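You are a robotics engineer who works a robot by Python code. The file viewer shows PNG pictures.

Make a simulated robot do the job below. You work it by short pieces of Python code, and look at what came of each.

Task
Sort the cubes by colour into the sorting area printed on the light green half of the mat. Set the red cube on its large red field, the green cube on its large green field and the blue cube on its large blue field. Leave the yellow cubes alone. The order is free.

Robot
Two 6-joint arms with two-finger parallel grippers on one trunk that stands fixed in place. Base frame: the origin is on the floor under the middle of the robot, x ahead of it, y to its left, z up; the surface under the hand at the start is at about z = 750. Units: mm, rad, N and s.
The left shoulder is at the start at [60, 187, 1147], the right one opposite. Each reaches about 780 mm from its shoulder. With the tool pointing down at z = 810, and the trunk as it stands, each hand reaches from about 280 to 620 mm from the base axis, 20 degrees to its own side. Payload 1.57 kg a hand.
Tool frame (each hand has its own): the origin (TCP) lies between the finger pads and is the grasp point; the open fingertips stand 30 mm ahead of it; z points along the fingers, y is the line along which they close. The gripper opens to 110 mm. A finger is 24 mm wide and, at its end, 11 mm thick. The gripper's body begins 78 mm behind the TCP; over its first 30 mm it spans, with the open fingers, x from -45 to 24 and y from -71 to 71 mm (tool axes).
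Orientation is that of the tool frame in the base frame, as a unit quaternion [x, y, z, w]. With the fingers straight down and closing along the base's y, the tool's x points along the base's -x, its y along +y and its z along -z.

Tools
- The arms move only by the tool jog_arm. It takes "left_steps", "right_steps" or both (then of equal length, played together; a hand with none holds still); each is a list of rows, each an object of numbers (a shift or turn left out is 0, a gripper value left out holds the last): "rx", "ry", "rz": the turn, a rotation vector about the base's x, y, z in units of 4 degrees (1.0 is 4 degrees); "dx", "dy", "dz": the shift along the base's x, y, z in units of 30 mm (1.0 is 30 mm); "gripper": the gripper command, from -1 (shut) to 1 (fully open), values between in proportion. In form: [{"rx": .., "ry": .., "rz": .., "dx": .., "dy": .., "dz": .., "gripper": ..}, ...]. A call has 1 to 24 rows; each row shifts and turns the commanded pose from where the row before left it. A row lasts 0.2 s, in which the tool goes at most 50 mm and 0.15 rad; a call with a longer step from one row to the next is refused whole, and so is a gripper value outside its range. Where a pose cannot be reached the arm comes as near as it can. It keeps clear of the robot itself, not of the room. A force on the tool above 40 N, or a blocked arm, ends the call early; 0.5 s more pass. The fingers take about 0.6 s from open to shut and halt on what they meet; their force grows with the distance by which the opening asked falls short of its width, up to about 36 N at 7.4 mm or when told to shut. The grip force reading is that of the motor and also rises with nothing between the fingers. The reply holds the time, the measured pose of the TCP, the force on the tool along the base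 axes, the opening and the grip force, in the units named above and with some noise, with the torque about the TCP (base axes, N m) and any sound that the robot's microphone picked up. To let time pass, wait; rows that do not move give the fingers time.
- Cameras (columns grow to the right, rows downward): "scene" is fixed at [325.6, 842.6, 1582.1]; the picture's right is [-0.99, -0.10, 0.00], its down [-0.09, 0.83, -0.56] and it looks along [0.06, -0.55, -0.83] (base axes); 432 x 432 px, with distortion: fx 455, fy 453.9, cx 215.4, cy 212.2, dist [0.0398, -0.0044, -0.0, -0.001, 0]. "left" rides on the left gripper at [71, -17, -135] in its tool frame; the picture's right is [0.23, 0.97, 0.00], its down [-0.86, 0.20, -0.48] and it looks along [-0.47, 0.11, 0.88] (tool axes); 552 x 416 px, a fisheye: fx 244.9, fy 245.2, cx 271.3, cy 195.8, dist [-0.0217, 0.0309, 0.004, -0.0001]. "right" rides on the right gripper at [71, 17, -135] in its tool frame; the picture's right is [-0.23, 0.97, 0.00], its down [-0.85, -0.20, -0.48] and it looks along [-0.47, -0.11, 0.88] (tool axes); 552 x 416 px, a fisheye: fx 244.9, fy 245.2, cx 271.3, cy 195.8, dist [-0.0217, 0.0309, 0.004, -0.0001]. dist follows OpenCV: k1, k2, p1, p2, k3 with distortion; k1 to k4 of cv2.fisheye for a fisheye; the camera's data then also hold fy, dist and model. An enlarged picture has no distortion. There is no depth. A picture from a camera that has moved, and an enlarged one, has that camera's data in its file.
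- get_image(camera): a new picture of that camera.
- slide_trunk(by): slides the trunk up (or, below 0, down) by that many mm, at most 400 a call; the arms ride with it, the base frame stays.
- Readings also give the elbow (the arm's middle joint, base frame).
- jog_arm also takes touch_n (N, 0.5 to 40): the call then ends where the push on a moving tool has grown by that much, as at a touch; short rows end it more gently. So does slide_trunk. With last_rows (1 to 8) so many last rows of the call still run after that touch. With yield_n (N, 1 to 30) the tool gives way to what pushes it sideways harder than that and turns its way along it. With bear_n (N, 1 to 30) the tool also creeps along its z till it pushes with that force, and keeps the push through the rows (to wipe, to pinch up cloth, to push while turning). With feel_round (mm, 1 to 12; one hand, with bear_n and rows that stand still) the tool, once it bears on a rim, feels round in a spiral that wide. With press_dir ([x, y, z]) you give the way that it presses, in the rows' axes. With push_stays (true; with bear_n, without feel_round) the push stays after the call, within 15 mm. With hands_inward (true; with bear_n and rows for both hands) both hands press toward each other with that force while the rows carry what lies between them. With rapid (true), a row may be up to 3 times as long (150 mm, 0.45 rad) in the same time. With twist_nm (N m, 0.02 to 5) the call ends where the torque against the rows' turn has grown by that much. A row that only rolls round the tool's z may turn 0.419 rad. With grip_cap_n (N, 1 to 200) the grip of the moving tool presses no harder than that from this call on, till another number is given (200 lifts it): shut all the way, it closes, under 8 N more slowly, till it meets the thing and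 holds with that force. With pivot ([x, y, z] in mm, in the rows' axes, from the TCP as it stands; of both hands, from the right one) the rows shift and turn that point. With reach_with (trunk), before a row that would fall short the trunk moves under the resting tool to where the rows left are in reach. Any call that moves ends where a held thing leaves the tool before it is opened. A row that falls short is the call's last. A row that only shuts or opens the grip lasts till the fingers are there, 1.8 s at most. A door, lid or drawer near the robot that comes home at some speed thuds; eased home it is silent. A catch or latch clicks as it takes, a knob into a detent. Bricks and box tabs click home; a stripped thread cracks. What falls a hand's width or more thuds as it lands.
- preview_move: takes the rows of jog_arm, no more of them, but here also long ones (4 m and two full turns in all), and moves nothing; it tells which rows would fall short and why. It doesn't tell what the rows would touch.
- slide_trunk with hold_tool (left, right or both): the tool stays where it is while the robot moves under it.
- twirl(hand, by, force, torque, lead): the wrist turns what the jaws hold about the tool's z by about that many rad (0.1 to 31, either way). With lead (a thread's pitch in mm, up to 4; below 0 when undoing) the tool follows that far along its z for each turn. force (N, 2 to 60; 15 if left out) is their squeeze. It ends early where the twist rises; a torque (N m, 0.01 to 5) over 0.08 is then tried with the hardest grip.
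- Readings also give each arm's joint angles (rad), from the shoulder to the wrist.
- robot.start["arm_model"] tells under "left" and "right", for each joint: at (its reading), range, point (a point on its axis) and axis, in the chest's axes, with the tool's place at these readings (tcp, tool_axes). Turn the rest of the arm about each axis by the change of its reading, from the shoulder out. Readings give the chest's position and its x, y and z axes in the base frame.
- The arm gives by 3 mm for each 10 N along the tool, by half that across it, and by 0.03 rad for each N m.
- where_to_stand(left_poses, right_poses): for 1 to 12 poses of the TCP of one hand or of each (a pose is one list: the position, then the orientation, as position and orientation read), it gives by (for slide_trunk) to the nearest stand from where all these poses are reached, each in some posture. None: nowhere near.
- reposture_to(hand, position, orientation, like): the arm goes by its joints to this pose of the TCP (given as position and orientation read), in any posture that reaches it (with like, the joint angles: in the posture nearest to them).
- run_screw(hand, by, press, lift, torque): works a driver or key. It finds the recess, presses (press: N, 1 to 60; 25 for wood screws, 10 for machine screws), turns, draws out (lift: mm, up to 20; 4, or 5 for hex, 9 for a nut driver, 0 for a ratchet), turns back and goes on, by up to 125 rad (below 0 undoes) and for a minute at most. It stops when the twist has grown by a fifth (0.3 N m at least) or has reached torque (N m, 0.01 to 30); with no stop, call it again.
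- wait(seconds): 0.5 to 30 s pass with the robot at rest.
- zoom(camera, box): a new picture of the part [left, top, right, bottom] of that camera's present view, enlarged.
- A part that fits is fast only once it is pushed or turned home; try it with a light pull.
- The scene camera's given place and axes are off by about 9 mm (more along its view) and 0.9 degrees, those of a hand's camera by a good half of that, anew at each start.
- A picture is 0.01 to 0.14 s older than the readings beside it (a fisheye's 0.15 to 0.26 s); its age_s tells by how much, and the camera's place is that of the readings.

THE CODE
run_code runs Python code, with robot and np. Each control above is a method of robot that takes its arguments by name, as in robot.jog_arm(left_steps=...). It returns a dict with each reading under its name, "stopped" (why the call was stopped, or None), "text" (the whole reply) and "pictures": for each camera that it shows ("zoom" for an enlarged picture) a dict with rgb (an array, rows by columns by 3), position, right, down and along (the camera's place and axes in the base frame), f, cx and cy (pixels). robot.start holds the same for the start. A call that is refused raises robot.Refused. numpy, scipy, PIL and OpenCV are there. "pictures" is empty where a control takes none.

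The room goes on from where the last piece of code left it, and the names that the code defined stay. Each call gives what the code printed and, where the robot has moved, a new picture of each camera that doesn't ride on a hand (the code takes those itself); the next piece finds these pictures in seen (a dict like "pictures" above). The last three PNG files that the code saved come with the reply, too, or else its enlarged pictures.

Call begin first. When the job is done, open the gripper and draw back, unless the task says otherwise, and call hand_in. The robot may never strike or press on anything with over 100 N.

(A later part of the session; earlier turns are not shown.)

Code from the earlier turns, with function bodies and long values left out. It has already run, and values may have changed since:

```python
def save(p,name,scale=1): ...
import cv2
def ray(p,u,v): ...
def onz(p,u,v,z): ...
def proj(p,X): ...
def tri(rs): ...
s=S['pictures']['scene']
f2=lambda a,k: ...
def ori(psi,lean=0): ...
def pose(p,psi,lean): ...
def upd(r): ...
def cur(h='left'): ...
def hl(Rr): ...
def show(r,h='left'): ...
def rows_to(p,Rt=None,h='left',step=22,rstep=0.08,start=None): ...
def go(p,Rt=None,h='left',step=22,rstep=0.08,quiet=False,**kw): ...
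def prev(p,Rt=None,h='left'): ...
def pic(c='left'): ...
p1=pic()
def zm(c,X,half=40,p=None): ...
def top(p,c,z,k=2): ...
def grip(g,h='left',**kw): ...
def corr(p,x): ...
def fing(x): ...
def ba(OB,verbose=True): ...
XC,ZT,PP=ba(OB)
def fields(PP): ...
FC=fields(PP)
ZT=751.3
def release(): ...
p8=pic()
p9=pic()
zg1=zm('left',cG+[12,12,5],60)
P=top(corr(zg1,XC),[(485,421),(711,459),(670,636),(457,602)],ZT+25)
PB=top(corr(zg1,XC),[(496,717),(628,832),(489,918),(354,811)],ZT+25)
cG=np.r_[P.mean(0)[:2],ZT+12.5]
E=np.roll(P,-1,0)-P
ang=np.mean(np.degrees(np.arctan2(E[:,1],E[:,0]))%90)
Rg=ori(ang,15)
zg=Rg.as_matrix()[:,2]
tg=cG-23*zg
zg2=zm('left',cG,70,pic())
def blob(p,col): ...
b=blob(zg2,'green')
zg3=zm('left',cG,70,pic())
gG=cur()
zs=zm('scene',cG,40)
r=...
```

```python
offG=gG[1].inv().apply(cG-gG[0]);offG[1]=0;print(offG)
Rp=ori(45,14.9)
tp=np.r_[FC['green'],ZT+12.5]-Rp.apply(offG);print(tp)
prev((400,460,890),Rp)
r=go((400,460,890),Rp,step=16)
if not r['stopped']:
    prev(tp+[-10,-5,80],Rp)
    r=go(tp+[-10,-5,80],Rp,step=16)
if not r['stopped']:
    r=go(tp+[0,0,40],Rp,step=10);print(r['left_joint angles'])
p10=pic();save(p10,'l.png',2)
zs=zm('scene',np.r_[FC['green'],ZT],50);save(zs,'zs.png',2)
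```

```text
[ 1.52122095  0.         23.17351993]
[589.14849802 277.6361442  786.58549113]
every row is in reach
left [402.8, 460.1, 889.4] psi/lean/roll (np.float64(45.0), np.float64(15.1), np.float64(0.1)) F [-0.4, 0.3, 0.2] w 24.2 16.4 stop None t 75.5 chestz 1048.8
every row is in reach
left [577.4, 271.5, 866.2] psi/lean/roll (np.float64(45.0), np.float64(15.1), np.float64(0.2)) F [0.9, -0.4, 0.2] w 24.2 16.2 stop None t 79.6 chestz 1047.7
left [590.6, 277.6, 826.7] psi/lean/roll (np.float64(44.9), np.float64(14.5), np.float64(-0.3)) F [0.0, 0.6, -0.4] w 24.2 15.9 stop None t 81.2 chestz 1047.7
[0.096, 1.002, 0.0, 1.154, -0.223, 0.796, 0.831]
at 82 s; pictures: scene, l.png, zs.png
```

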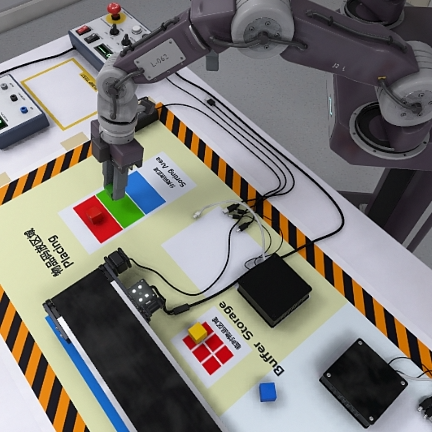

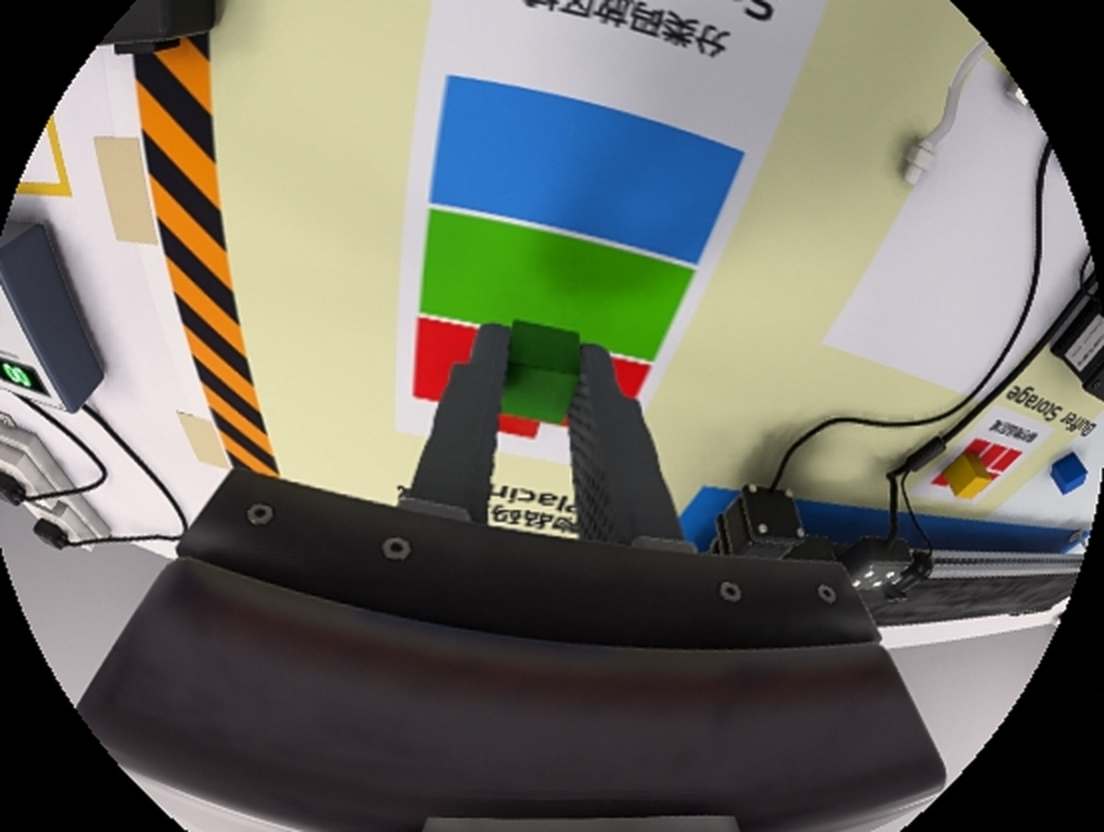

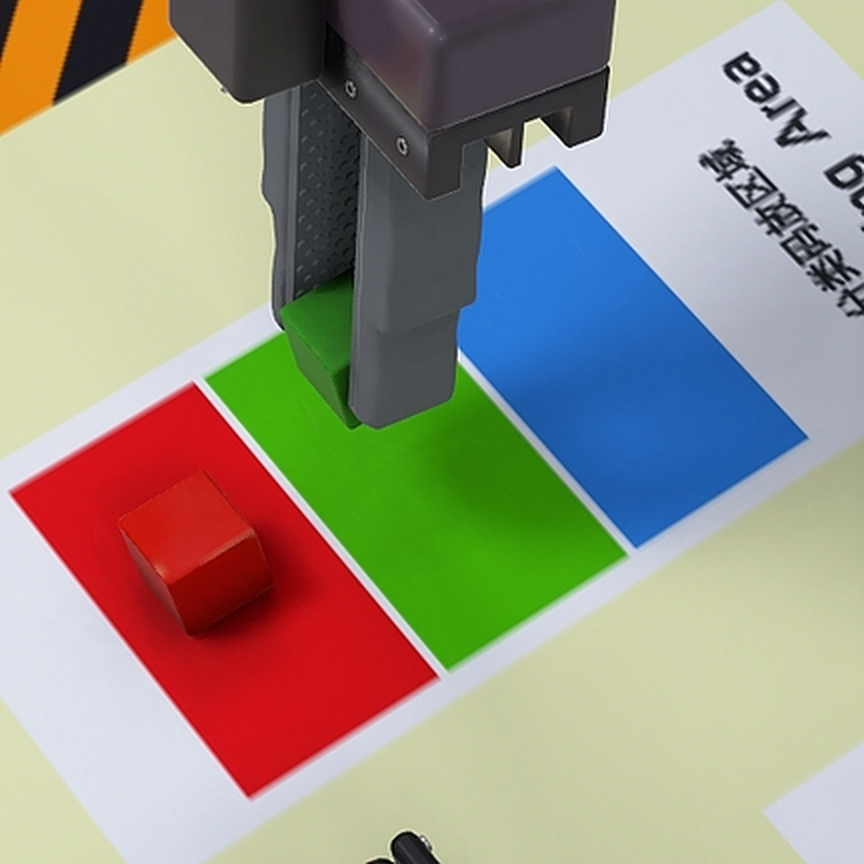

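```python
q=corr(p10,XC)
PG=top(q,[(429,208),(696,269),(654,361),(419,312)],ZT)
PBf=top(q,[(447,74),(744,153),(698,264),(430,203)],ZT)
FC['green']=PG.mean(0)[:2];FC['blue']=PBf.mean(0)[:2]
tp=np.r_[FC['green'],ZT+12.5]-Rp.apply(offG);print(tp)
r=go(tp+[0,0,8],Rp,step=8)
r=go(tp+[0,0,-4],Rp,step=1.2,touch_n=2.5)
r=upd(robot.wait(seconds=0.5));show(r)
zs=zm('scene',np.r_[FC['green'],ZT],50);save(zs,'zs.png',2)
```

```text
[592.2 281.5 751.3] [114.5  53.3 114.7  53.2] [45.5 45.5 45.4 45.3]
[553.3 241.9 751.3] [114.2  52.3 114.3  53.5] [45.  45.8 45.6 45.8]
[589.02720329 278.31514256 786.58549113]
left [588.3, 278.0, 795.1] psi/lean/roll (np.float64(45.0), np.float64(14.9), np.float64(0.2)) F [0.1, 0.8, 0.6] w 24.2 16.1 stop None t 83.3 chestz 1047.7
left [588.6, 279.4, 786.9] psi/lean/roll (np.float64(45.0), np.float64(14.8), np.float64(0.3)) F [-0.1, -0.1, 1.0] w 24.1 16.1 stop stopped in row 9 (left hand): the force on the tool changed by as much as was asked; the commanded pose now lies on the row's line, as far along as the tool got t 85.6 chestz 1047.7
left [588.6, 279.0, 786.9] psi/lean/roll (np.float64(45.0), np.float64(14.8), np.float64(0.3)) F [-0.1, 0.2, 1.2] w 24.1 16.1 stop None t 86.1 chestz 1047.7
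at 86 s; pictures: scene, zs.png
```

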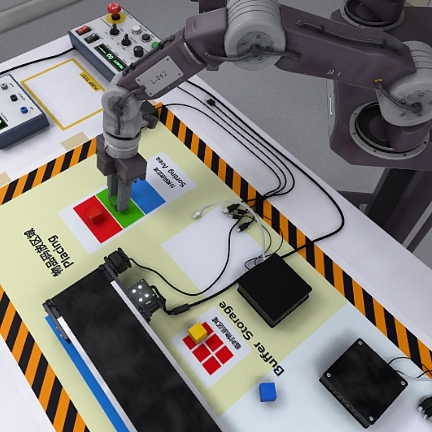

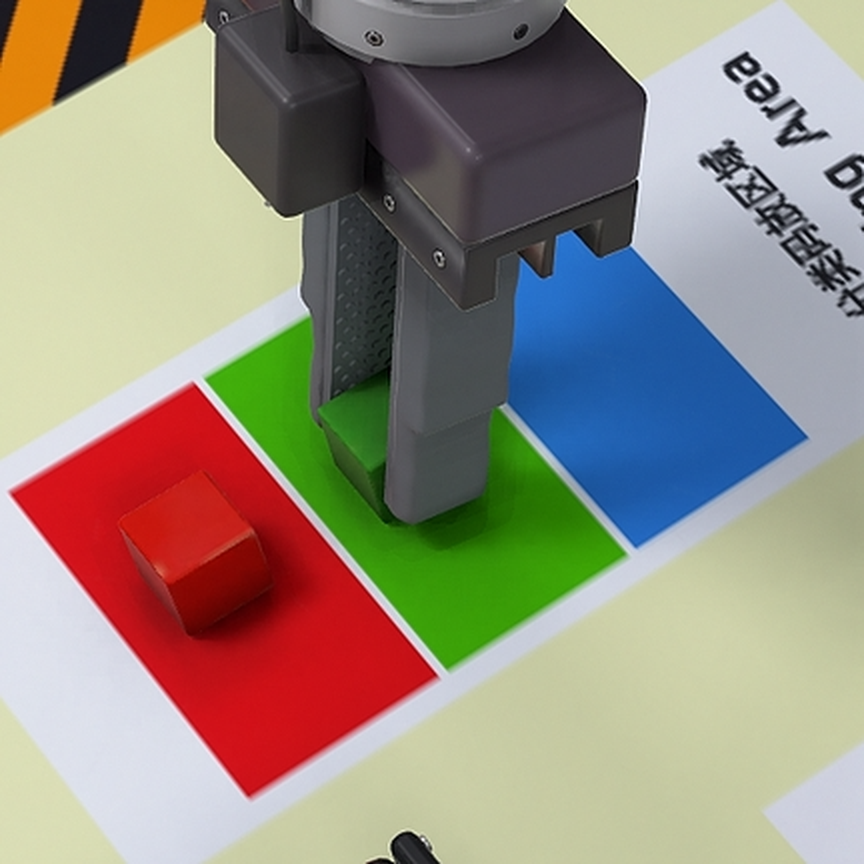

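```python
release()
zz=zm('left',np.r_[FC['green'],ZT],100,pic());save(zz,'z1.png',2)
cB=np.r_[PB.mean(0)[:2],ZT+12.5]
Rb=ori(99.3,10);zb=Rb.as_matrix()[:,2]
r=go((420,440,900),ori(70,10),step=20)
prev(cB-zb*120,Rb)
r=go(cB-zb*120,Rb,step=20);print(r['left_joint angles'])
p11=pic();save(p11,'l.png',2)
zb1=zm('left',cB,60);save(zb1,'z.png',2)
```

```text
left [588.9, 279.1, 786.9] psi/lean/roll (np.float64(45.0), np.float64(14.8), np.float64(0.1)) F [0.4, -0.2, 0.6] w 52.1 0.0 stop None t 87.7 chestz 1047.7
left [587.4, 276.3, 805.2] psi/lean/roll (np.float64(45.0), np.float64(14.8), np.float64(0.1)) F [-0.4, -0.5, 0.9] w 52.1 0.1 stop None t 89.0 chestz 1047.7
left [577.9, 269.4, 880.9] psi/lean/roll (np.float64(45.0), np.float64(14.8), np.float64(0.1)) F [0.1, 0.6, 0.2] w 52.1 0.1 stop None t 91.5 chestz 1047.7
left [419.8, 439.7, 900.3] psi/lean/roll (np.float64(70.1), np.float64(10.2), np.float64(-0.0)) F [-0.6, 0.5, -0.4] w 52.1 0.1 stop None t 95.0 chestz 1047.7
every row is in reach
left [259.8, 623.7, 882.2] psi/lean/roll (np.float64(-260.7), np.float64(9.5), np.float64(0.1)) F [-0.3, 1.2, -0.1] w 52.1 0.1 stop None t 98.4 chestz 1048.7
[1.093, 0.742, 0.0, 1.426, -0.136, 0.843, 0.724]
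at 99 s; pictures: scene, z1.png, l.png, z.png
```

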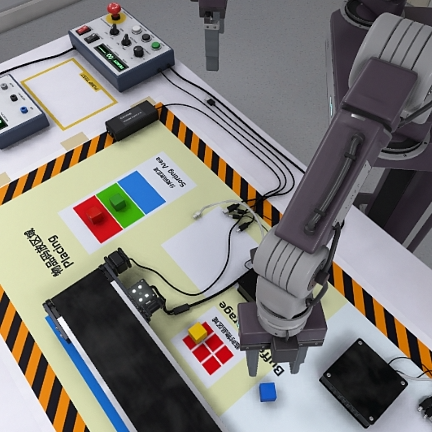

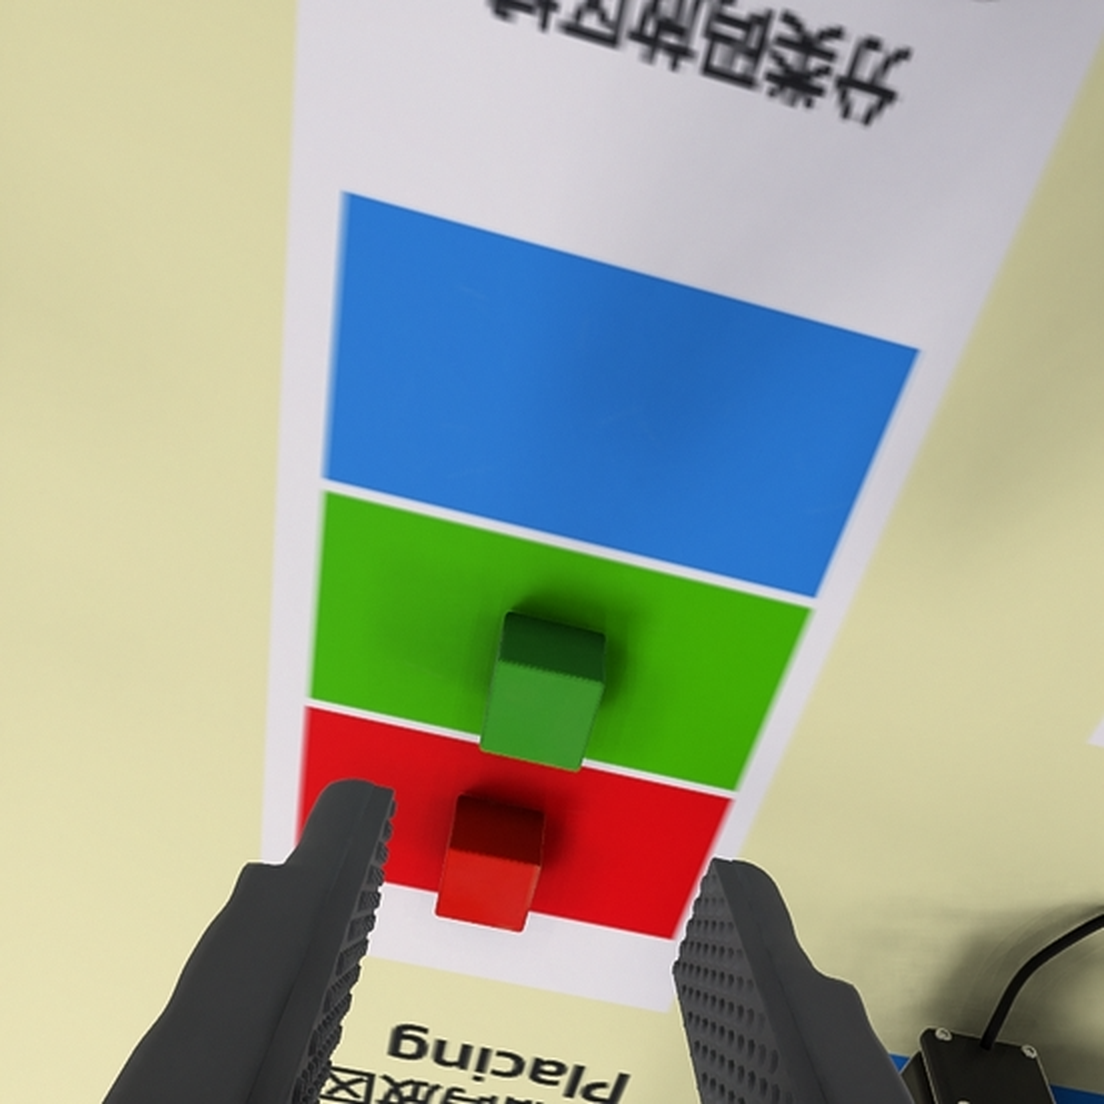

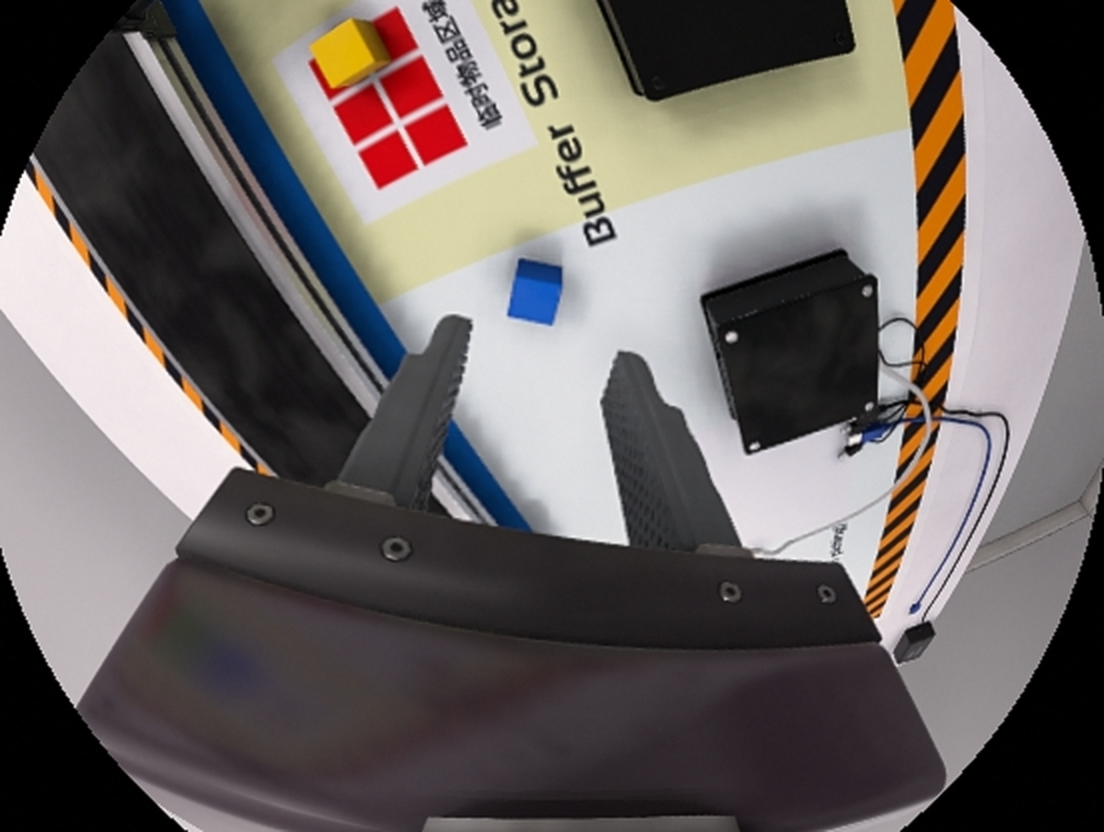

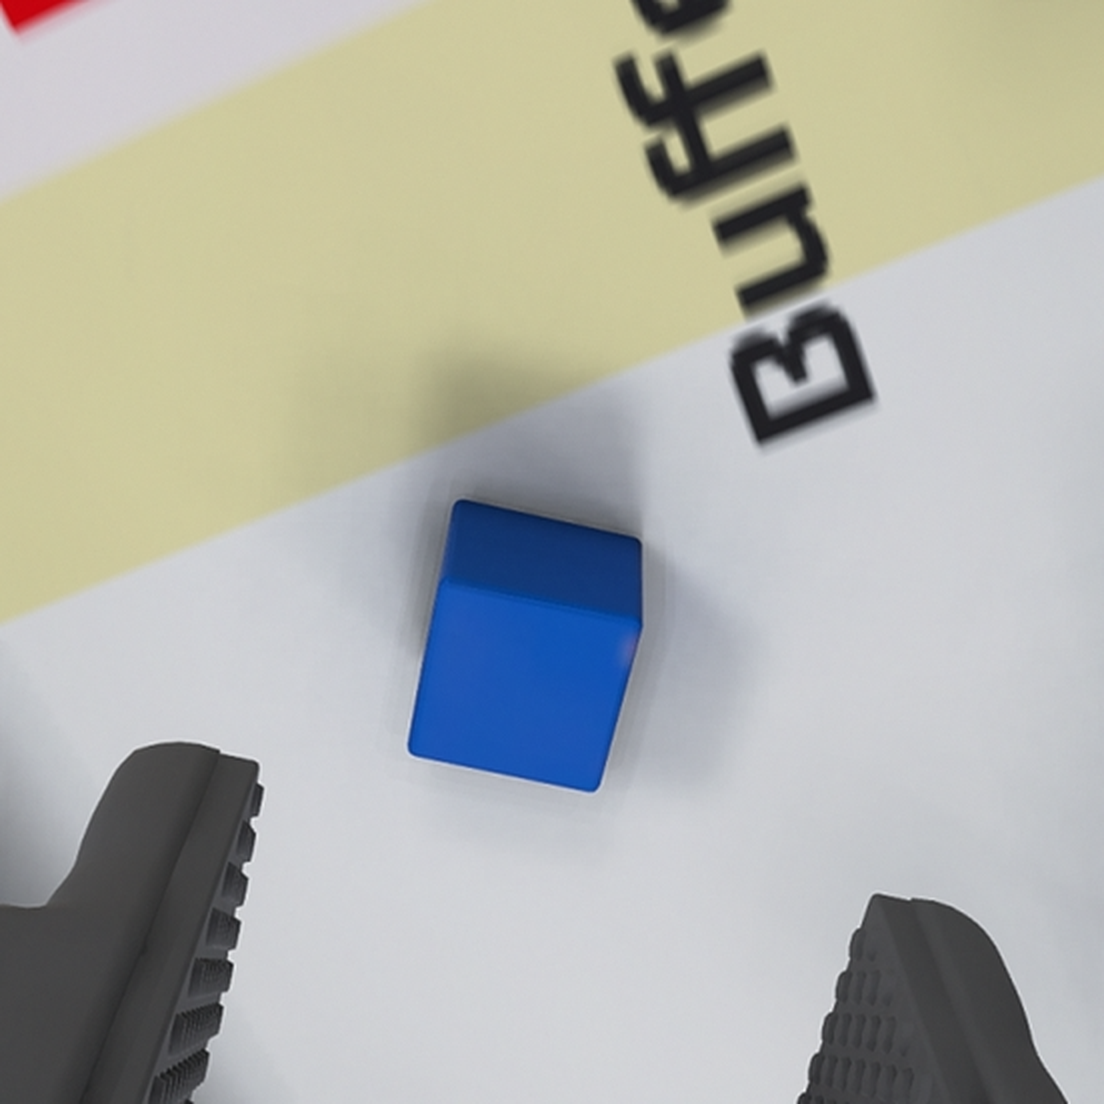

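```python
P=top(corr(zb1,XC),[(441,578),(644,622),(598,795),(406,754)],ZT+25)
cB=np.r_[P.mean(0)[:2],ZT+12.5]
u45=np.array([.707,.707,0])
print('conveyor base dist',(onz(corr(p11,XC),*f2((380,302),2),ZT)-cB)@u45)
for z in(780,800,820): print(z,(onz(corr(p11,XC),*f2((300,325),2),z)-cB)@u45,(onz(corr(p1,XC),*f2((600,432),2),z)-cB)@u45,(onz(s,*f2((460,950),2.5),z)-cB)@u45)
E=np.roll(P,-1,0)-P;ang=90+np.mean(np.degrees(np.arctan2(E[:,1],E[:,0]))%90);print(ang)
Rb=ori(ang,10);zb=Rb.as_matrix()[:,2]
tg=cB-22.5*zb;print(tg)
r=go(tg-zb*45,Rb,step=12)
zb2=zm('left',cB,70,pic())
b=[x for x in blob(zb2,'blue')];print(b)
if b and min(np.linalg.norm(x[0][:2]-cB[:2]) for x in b)<5:
    r=go(tg-zb*10,Rb,step=5,touch_n=3)
zb3=zm('left',cB,70,pic());save(zb3,'z.png',2);print(blob(zb3,'blue'))
zs=zm('scene',cB,40);save(zs,'zs.png',2)
```

```text
[258.2 644.8 776.3] [24.7 24.5 24.8 24.3] [10.  10.2  9.5  9.9]
conveyor base dist 91.6311338621594
780 128.8099994783715 108.74244550147029 106.36891566390649
800 112.00128402249815 96.43793533281983 108.39267438286713
820 95.19256856662479 84.13342516416938 110.41643310182779
99.90247283538216
[258.866479   640.9065398  785.95817444]
left [259.6, 633.1, 830.5] psi/lean/roll (np.float64(-260.1), np.float64(10.3), np.float64(-0.1)) F [-0.5, 0.1, -0.2] w 52.1 0.0 stop None t 100.3 chestz 1048.7
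[(array([258.10856718, 644.99519528, 764.3       ]), np.int32(14254))]
left [259.0, 638.4, 795.5] psi/lean/roll (np.float64(-260.1), np.float64(10.3), np.float64(-0.1)) F [-0.6, -0.5, 0.6] w 52.1 0.0 stop None t 103.0 chestz 1048.7
[(array([257.60441083, 642.66073655, 764.3       ]), np.int32(20975))]
at 104 s; pictures: scene, z.png, zs.png
```

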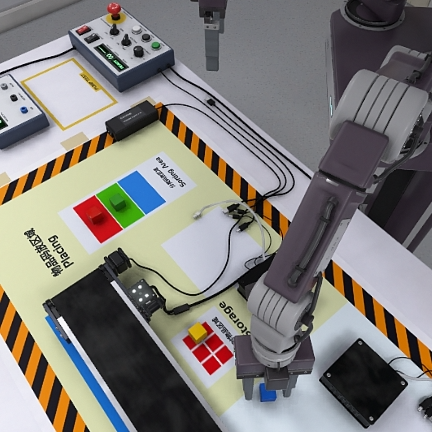

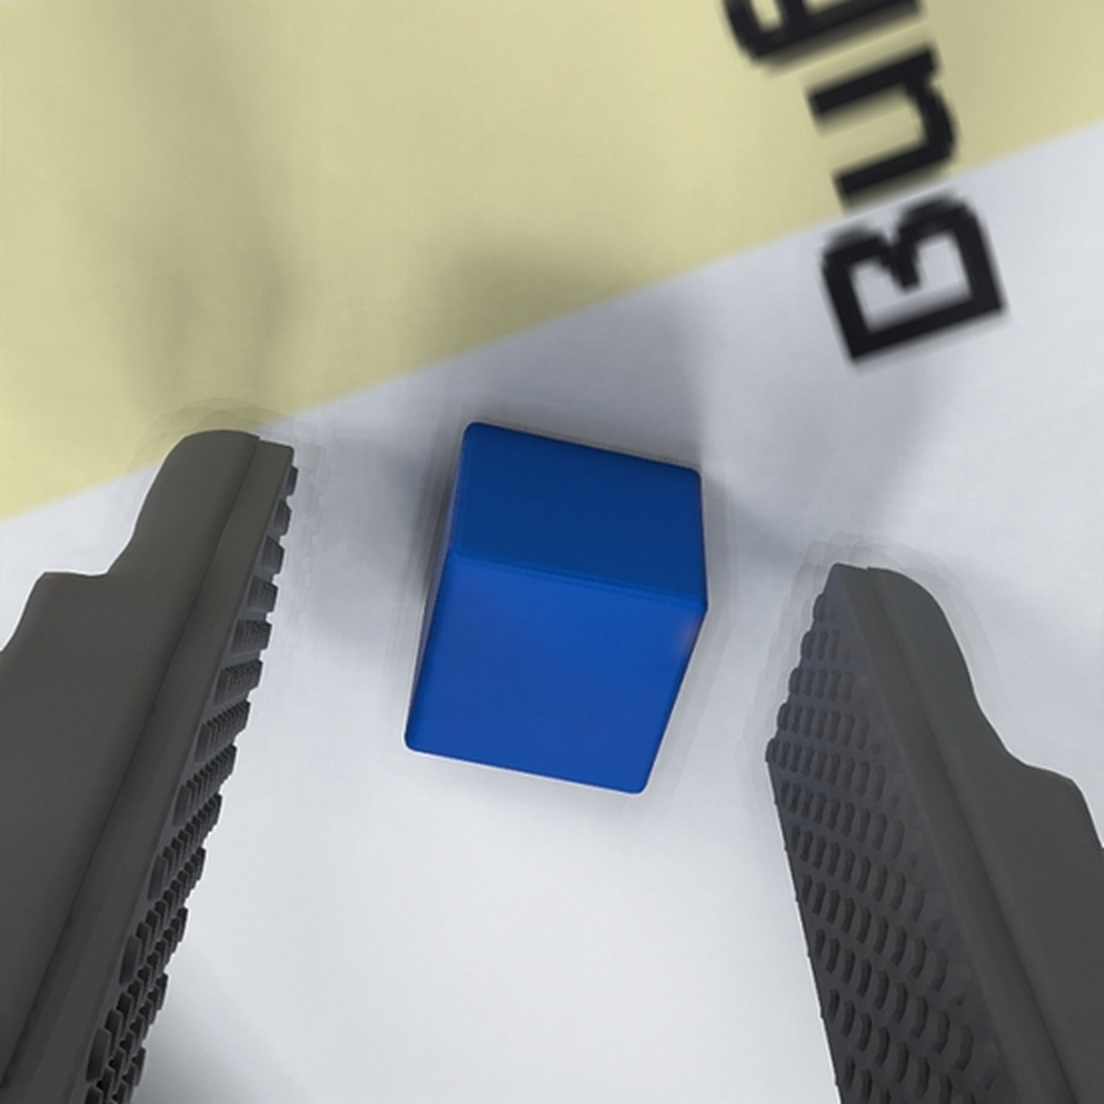

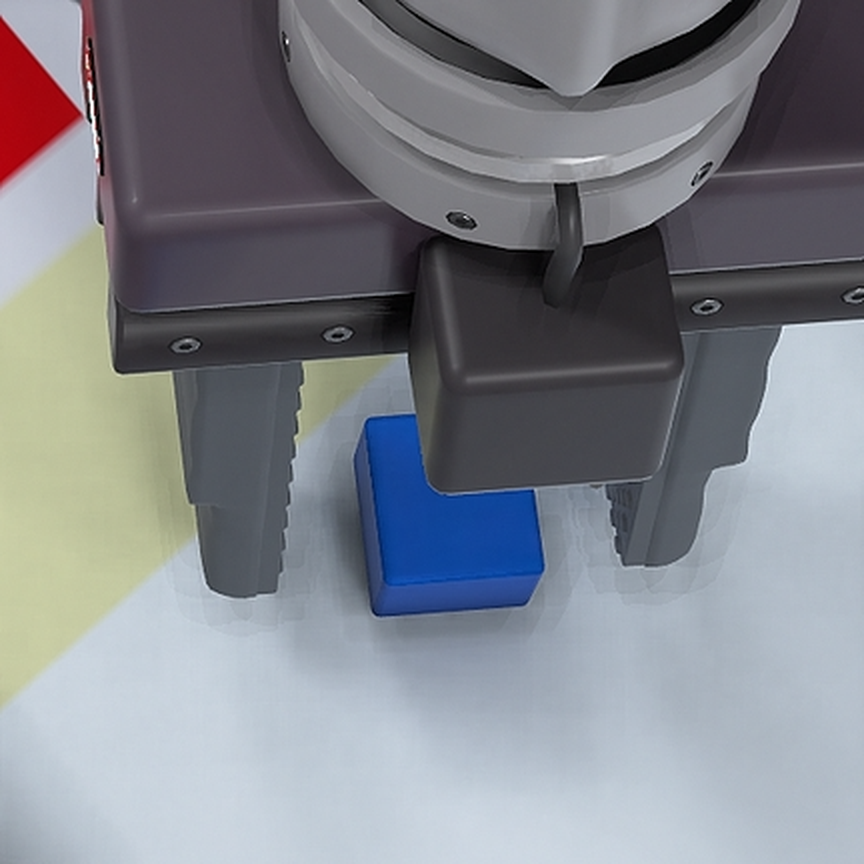

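```python
cB[:2]=[257.8,643.5];tg=cB-22.5*zb
r=go(tg+[0,0.5,0],Rb,step=2.5,touch_n=3)
r=grip(-1,grip_cap_n=18)
r=upd(robot.wait(seconds=0.5));show(r)
gB=cur()
if 20<r['left_grip_width']<28:
    r=go(gB[0]+[0,0,15],None,step=5)
    r=go(gB[0]+[0,-10,100],None,step=15)
    pt,Rt=cur();zz=zm('left',pt+Rt.apply([0,0,25]),70,pic());save(zz,'z.png',2)
```

```text
left [259.8, 641.3, 784.8] psi/lean/roll (np.float64(-260.1), np.float64(9.5), np.float64(0.2)) F [0.2, -0.4, 0.4] w 52.1 0.1 stop None t 105.0 chestz 1048.7
left [259.8, 641.5, 786.1] psi/lean/roll (np.float64(-259.9), np.float64(9.6), np.float64(0.3)) F [-0.2, -0.6, 0.7] w 24.1 17.4 stop None t 107.3 chestz 1048.7
left [259.8, 641.5, 786.1] psi/lean/roll (np.float64(-259.9), np.float64(9.6), np.float64(0.3)) F [0.4, 0.2, 0.2] w 24.1 16.8 stop None t 107.8 chestz 1048.7
left [259.1, 642.0, 799.0] psi/lean/roll (np.float64(-259.9), np.float64(9.6), np.float64(0.3)) F [-0.9, 1.2, 0.6] w 24.1 16.3 stop None t 108.9 chestz 1048.7
left [258.9, 630.9, 887.0] psi/lean/roll (np.float64(-259.9), np.float64(9.6), np.float64(0.3)) F [0.4, 0.8, 0.2] w 24.1 17.0 stop None t 110.6 chestz 1048.7
at 111 s; pictures: scene, z.png
```

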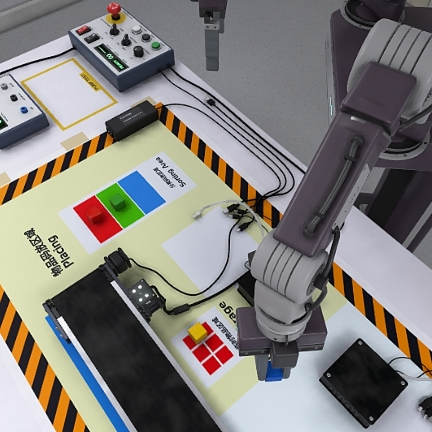

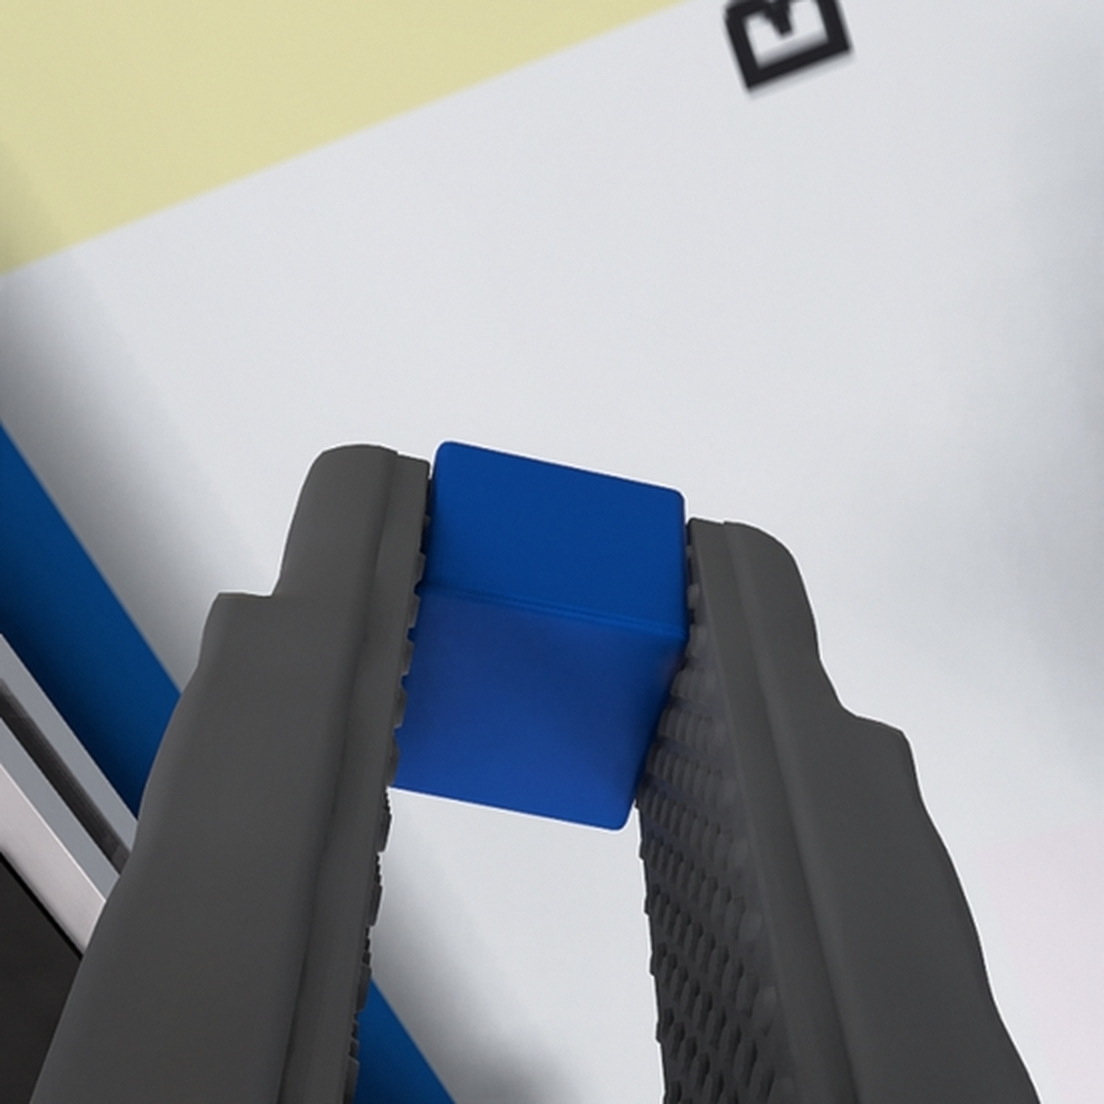

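```python
offB=gB[1].inv().apply(cB-gB[0]);offB[1]=0;print(offB)
Rp=ori(45,9.7)
tp=np.r_[FC['blue'],ZT+12.5]-Rp.apply(offB);print(tp)
prev((400,450,890),ori(70,9.7))
r=go((400,450,890),ori(70,9.7),step=16)
if not r['stopped']:
    prev(tp+[-5,0,80],Rp)
    r=go(tp+[-5,0,80],Rp,step=16)
if not r['stopped']:
    r=go(tp+[0,0,40],Rp,step=10);print(r['left_joint angles'])
p12=pic();save(p12,'l.png',2)
zs=zm('scene',np.r_[FC['green'],ZT],50);save(zs,'zs.png',2)
```

```text
[ 1.44568374  0.         22.38154297]
[551.66572256 240.24507963 786.10514691]
every row is in reach
left [401.3, 449.6, 891.1] psi/lean/roll (np.float64(69.9), np.float64(9.8), np.float64(-0.6)) F [0.0, 0.0, 0.1] w 24.1 16.4 stop None t 114.8 chestz 1049.8
every row is in reach
left [546.4, 240.6, 864.3] psi/lean/roll (np.float64(44.8), np.float64(9.7), np.float64(0.1)) F [0.1, 0.9, -0.2] w 24.1 16.7 stop None t 118.7 chestz 1049.8
left [551.4, 238.0, 826.2] psi/lean/roll (np.float64(45.0), np.float64(9.5), np.float64(0.3)) F [0.6, -0.2, 0.4] w 24.1 16.8 stop None t 120.0 chestz 1047.9
[0.047, 0.906, 0.0, 1.34, -0.166, 0.777, 0.848]
at 121 s; pictures: scene, l.png, zs.png
```

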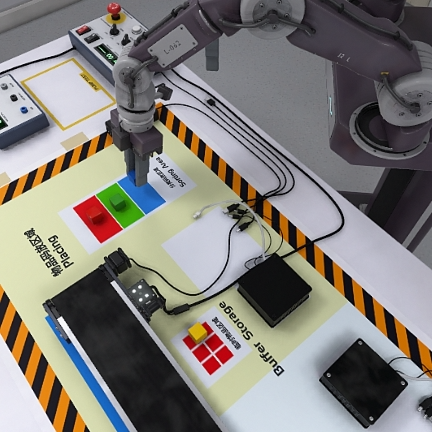

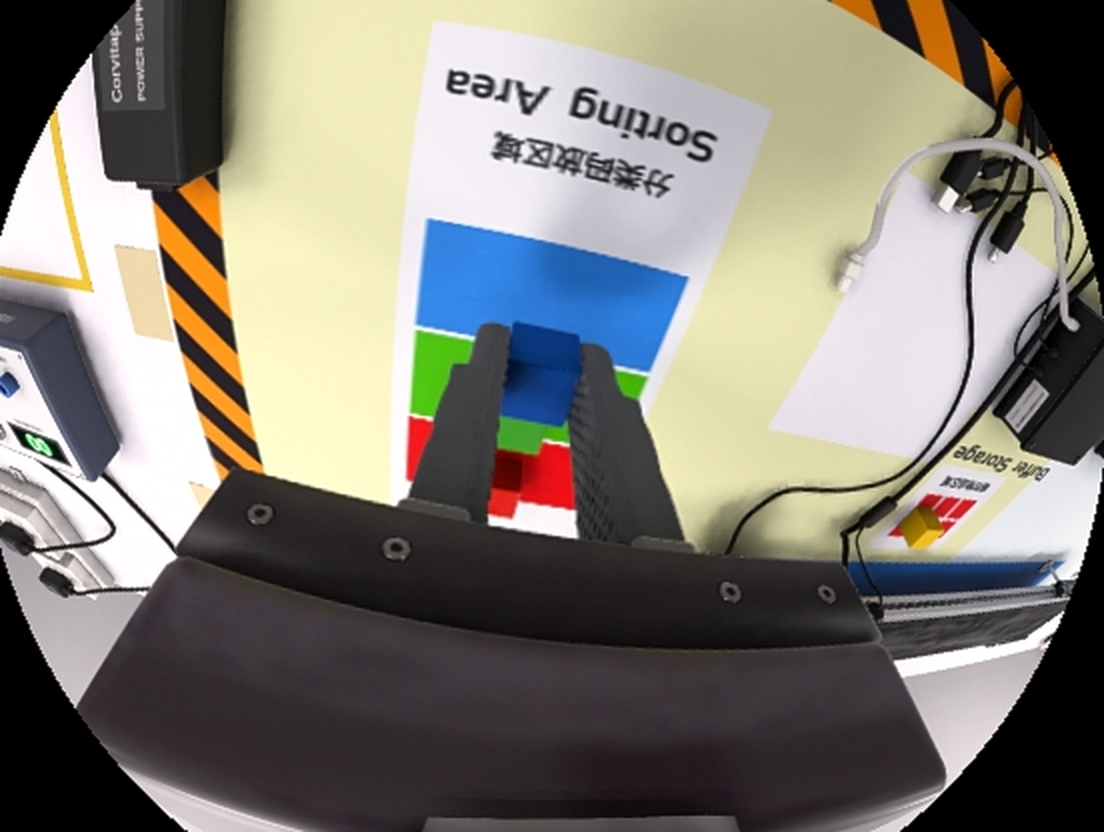

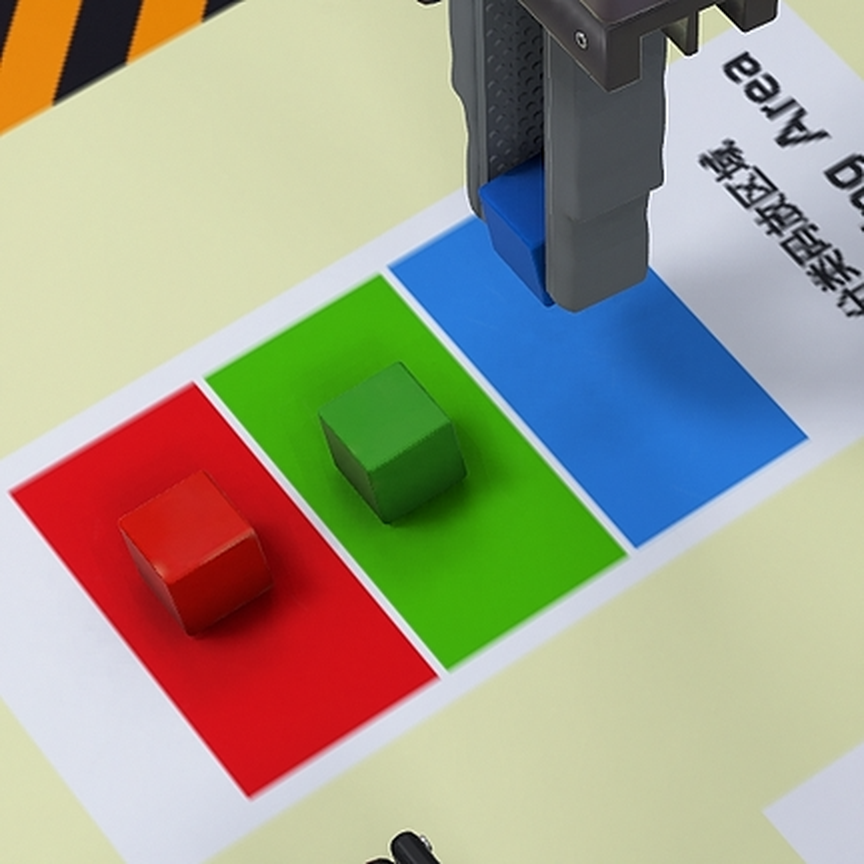

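```python
r=go(tp+[0,0,8],Rp,step=8)
r=go(tp+[0,0,-4],Rp,step=1.2,touch_n=2.5)
st=r['stopped']
r=upd(robot.wait(seconds=0.5));show(r)
if st and abs(r['left_position'][2]-tp[2])<2.5:
    release()
    r=go((560,290,930),ori(45,0),step=15)
    zz=zm('left',np.r_[FC['green'],ZT],100,pic());save(zz,'z1.png',2)
zs=zm('scene',np.r_[FC['green'],ZT],50);save(zs,'zs.png',2)
```

```text
left [551.7, 243.0, 793.5] psi/lean/roll (np.float64(45.4), np.float64(9.9), np.float64(-0.2)) F [0.1, 1.0, 0.1] w 24.1 16.4 stop None t 122.0 chestz 1047.9
left [551.8, 239.0, 786.6] psi/lean/roll (np.float64(44.8), np.float64(9.9), np.float64(-0.1)) F [-0.3, -0.5, 0.5] w 24.1 17.2 stop stopped in row 11 (left hand): the force on the tool changed by as much as was asked; the commanded pose now lies on the row's line, as far along as the tool got t 124.6 chestz 1047.9
left [551.8, 239.1, 786.6] psi/lean/roll (np.float64(44.8), np.float64(9.9), np.float64(-0.1)) F [0.3, -0.3, -1.0] w 24.1 17.3 stop None t 125.2 chestz 1047.9
left [552.4, 239.8, 785.2] psi/lean/roll (np.float64(44.8), np.float64(9.5), np.float64(-0.1)) F [0.7, 0.3, 0.1] w 52.2 0.1 stop None t 127.0 chestz 1047.9
left [551.1, 238.4, 805.2] psi/lean/roll (np.float64(44.8), np.float64(9.5), np.float64(-0.1)) F [-0.1, -0.1, 0.8] w 52.2 0.0 stop None t 128.0 chestz 1047.9
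left [546.4, 233.2, 880.9] psi/lean/roll (np.float64(44.8), np.float64(9.5), np.float64(-0.1)) F [0.1, 0.4, -0.2] w 52.2 0.1 stop None t 129.6 chestz 1047.9
left [559.6, 291.2, 928.0] psi/lean/roll (np.float64(44.9), np.float64(0.2), np.float64(-0.1)) F [-0.3, -0.2, -0.2] w 52.2 0.1 stop None t 131.4 chestz 1047.9
at 132 s; pictures: scene, z1.png, zs.png
```

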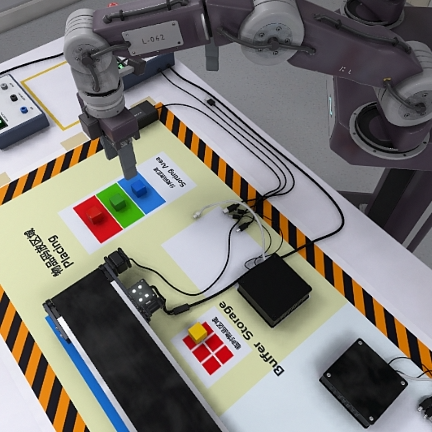

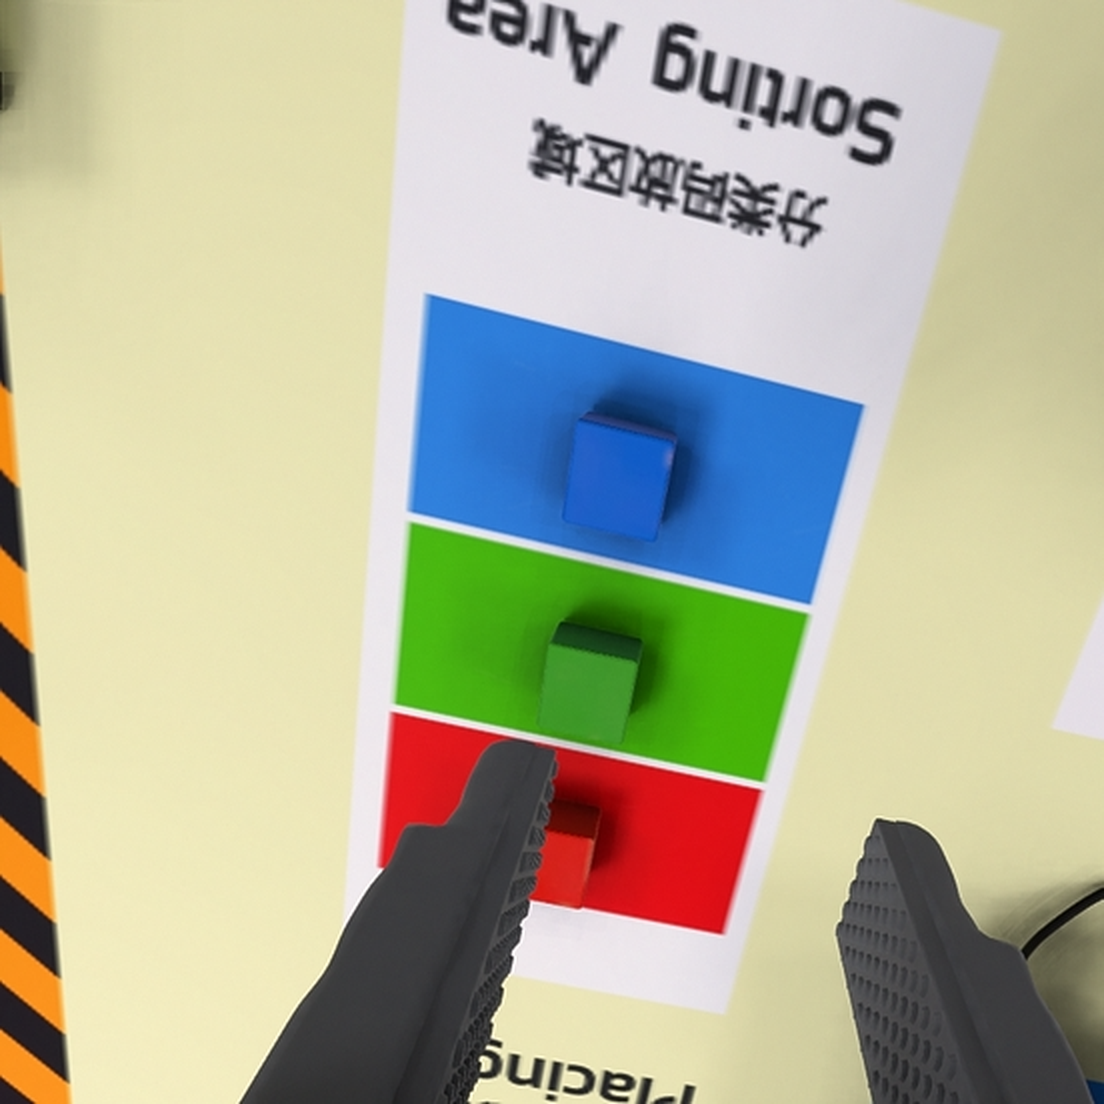

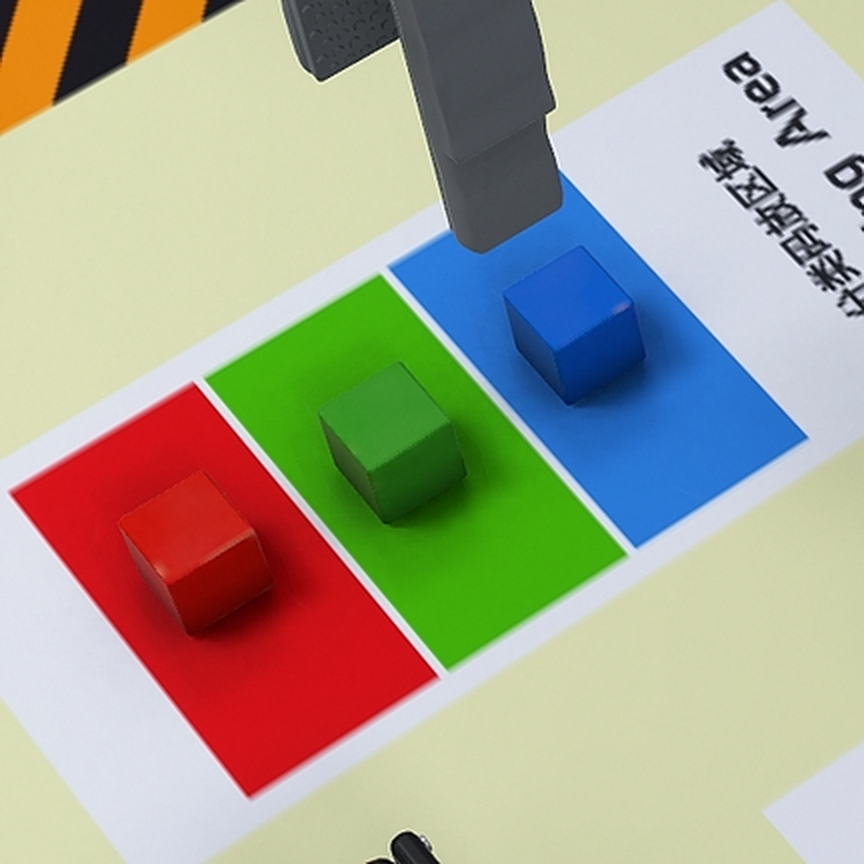

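```python
grip(1)
r=go((330,480,1000),ori(45,0),step=20)
r=upd(robot.slide_trunk(by=100,hold_tool='both'));show(r)
r=upd(robot.wait(seconds=5));show(r);show(r,'right')
pf=pic();save(pf,'l.png',2)
S3=robot.get_image(camera='scene')['pictures']['scene'];save(S3,'s.png',2.5)
zs=zm('scene',np.r_[FC['green'],ZT],50);save(zs,'zs.png',2)
```

```text
left [561.7, 290.1, 927.6] psi/lean/roll (np.float64(44.7), np.float64(-0.1), np.float64(-0.1)) F [0.1, 0.2, -0.7] w 110.1 0.1 stop None t 133.3 chestz 1047.9
left [326.9, 479.7, 1001.8] psi/lean/roll (np.float64(45.3), np.float64(0.4), np.float64(-0.0)) F [-0.3, -0.7, -0.1] w 110.1 0.0 stop None t 137.3 chestz 1048.2
left [327.5, 480.2, 1000.5] psi/lean/roll (np.float64(45.3), np.float64(0.4), np.float64(-0.0)) F [0.1, 0.1, 0.6] w 110.1 0.0 stop None t 139.3 chestz 1147.0
left [328.3, 479.1, 1001.7] psi/lean/roll (np.float64(45.3), np.float64(0.4), np.float64(-0.0)) F [-0.6, 0.1, 0.3] w 110.1 0.1 stop None t 144.3 chestz 1146.9
right [405.8, 27.2, 1004.6] psi/lean/roll (np.float64(0.1), np.float64(-0.1), np.float64(-0.1)) F [-0.4, -0.3, -1.3] w 109.9 0.1 stop None t 144.3 chestz 1146.9
at 145 s; pictures: scene, l.png, s.png, zs.png
```

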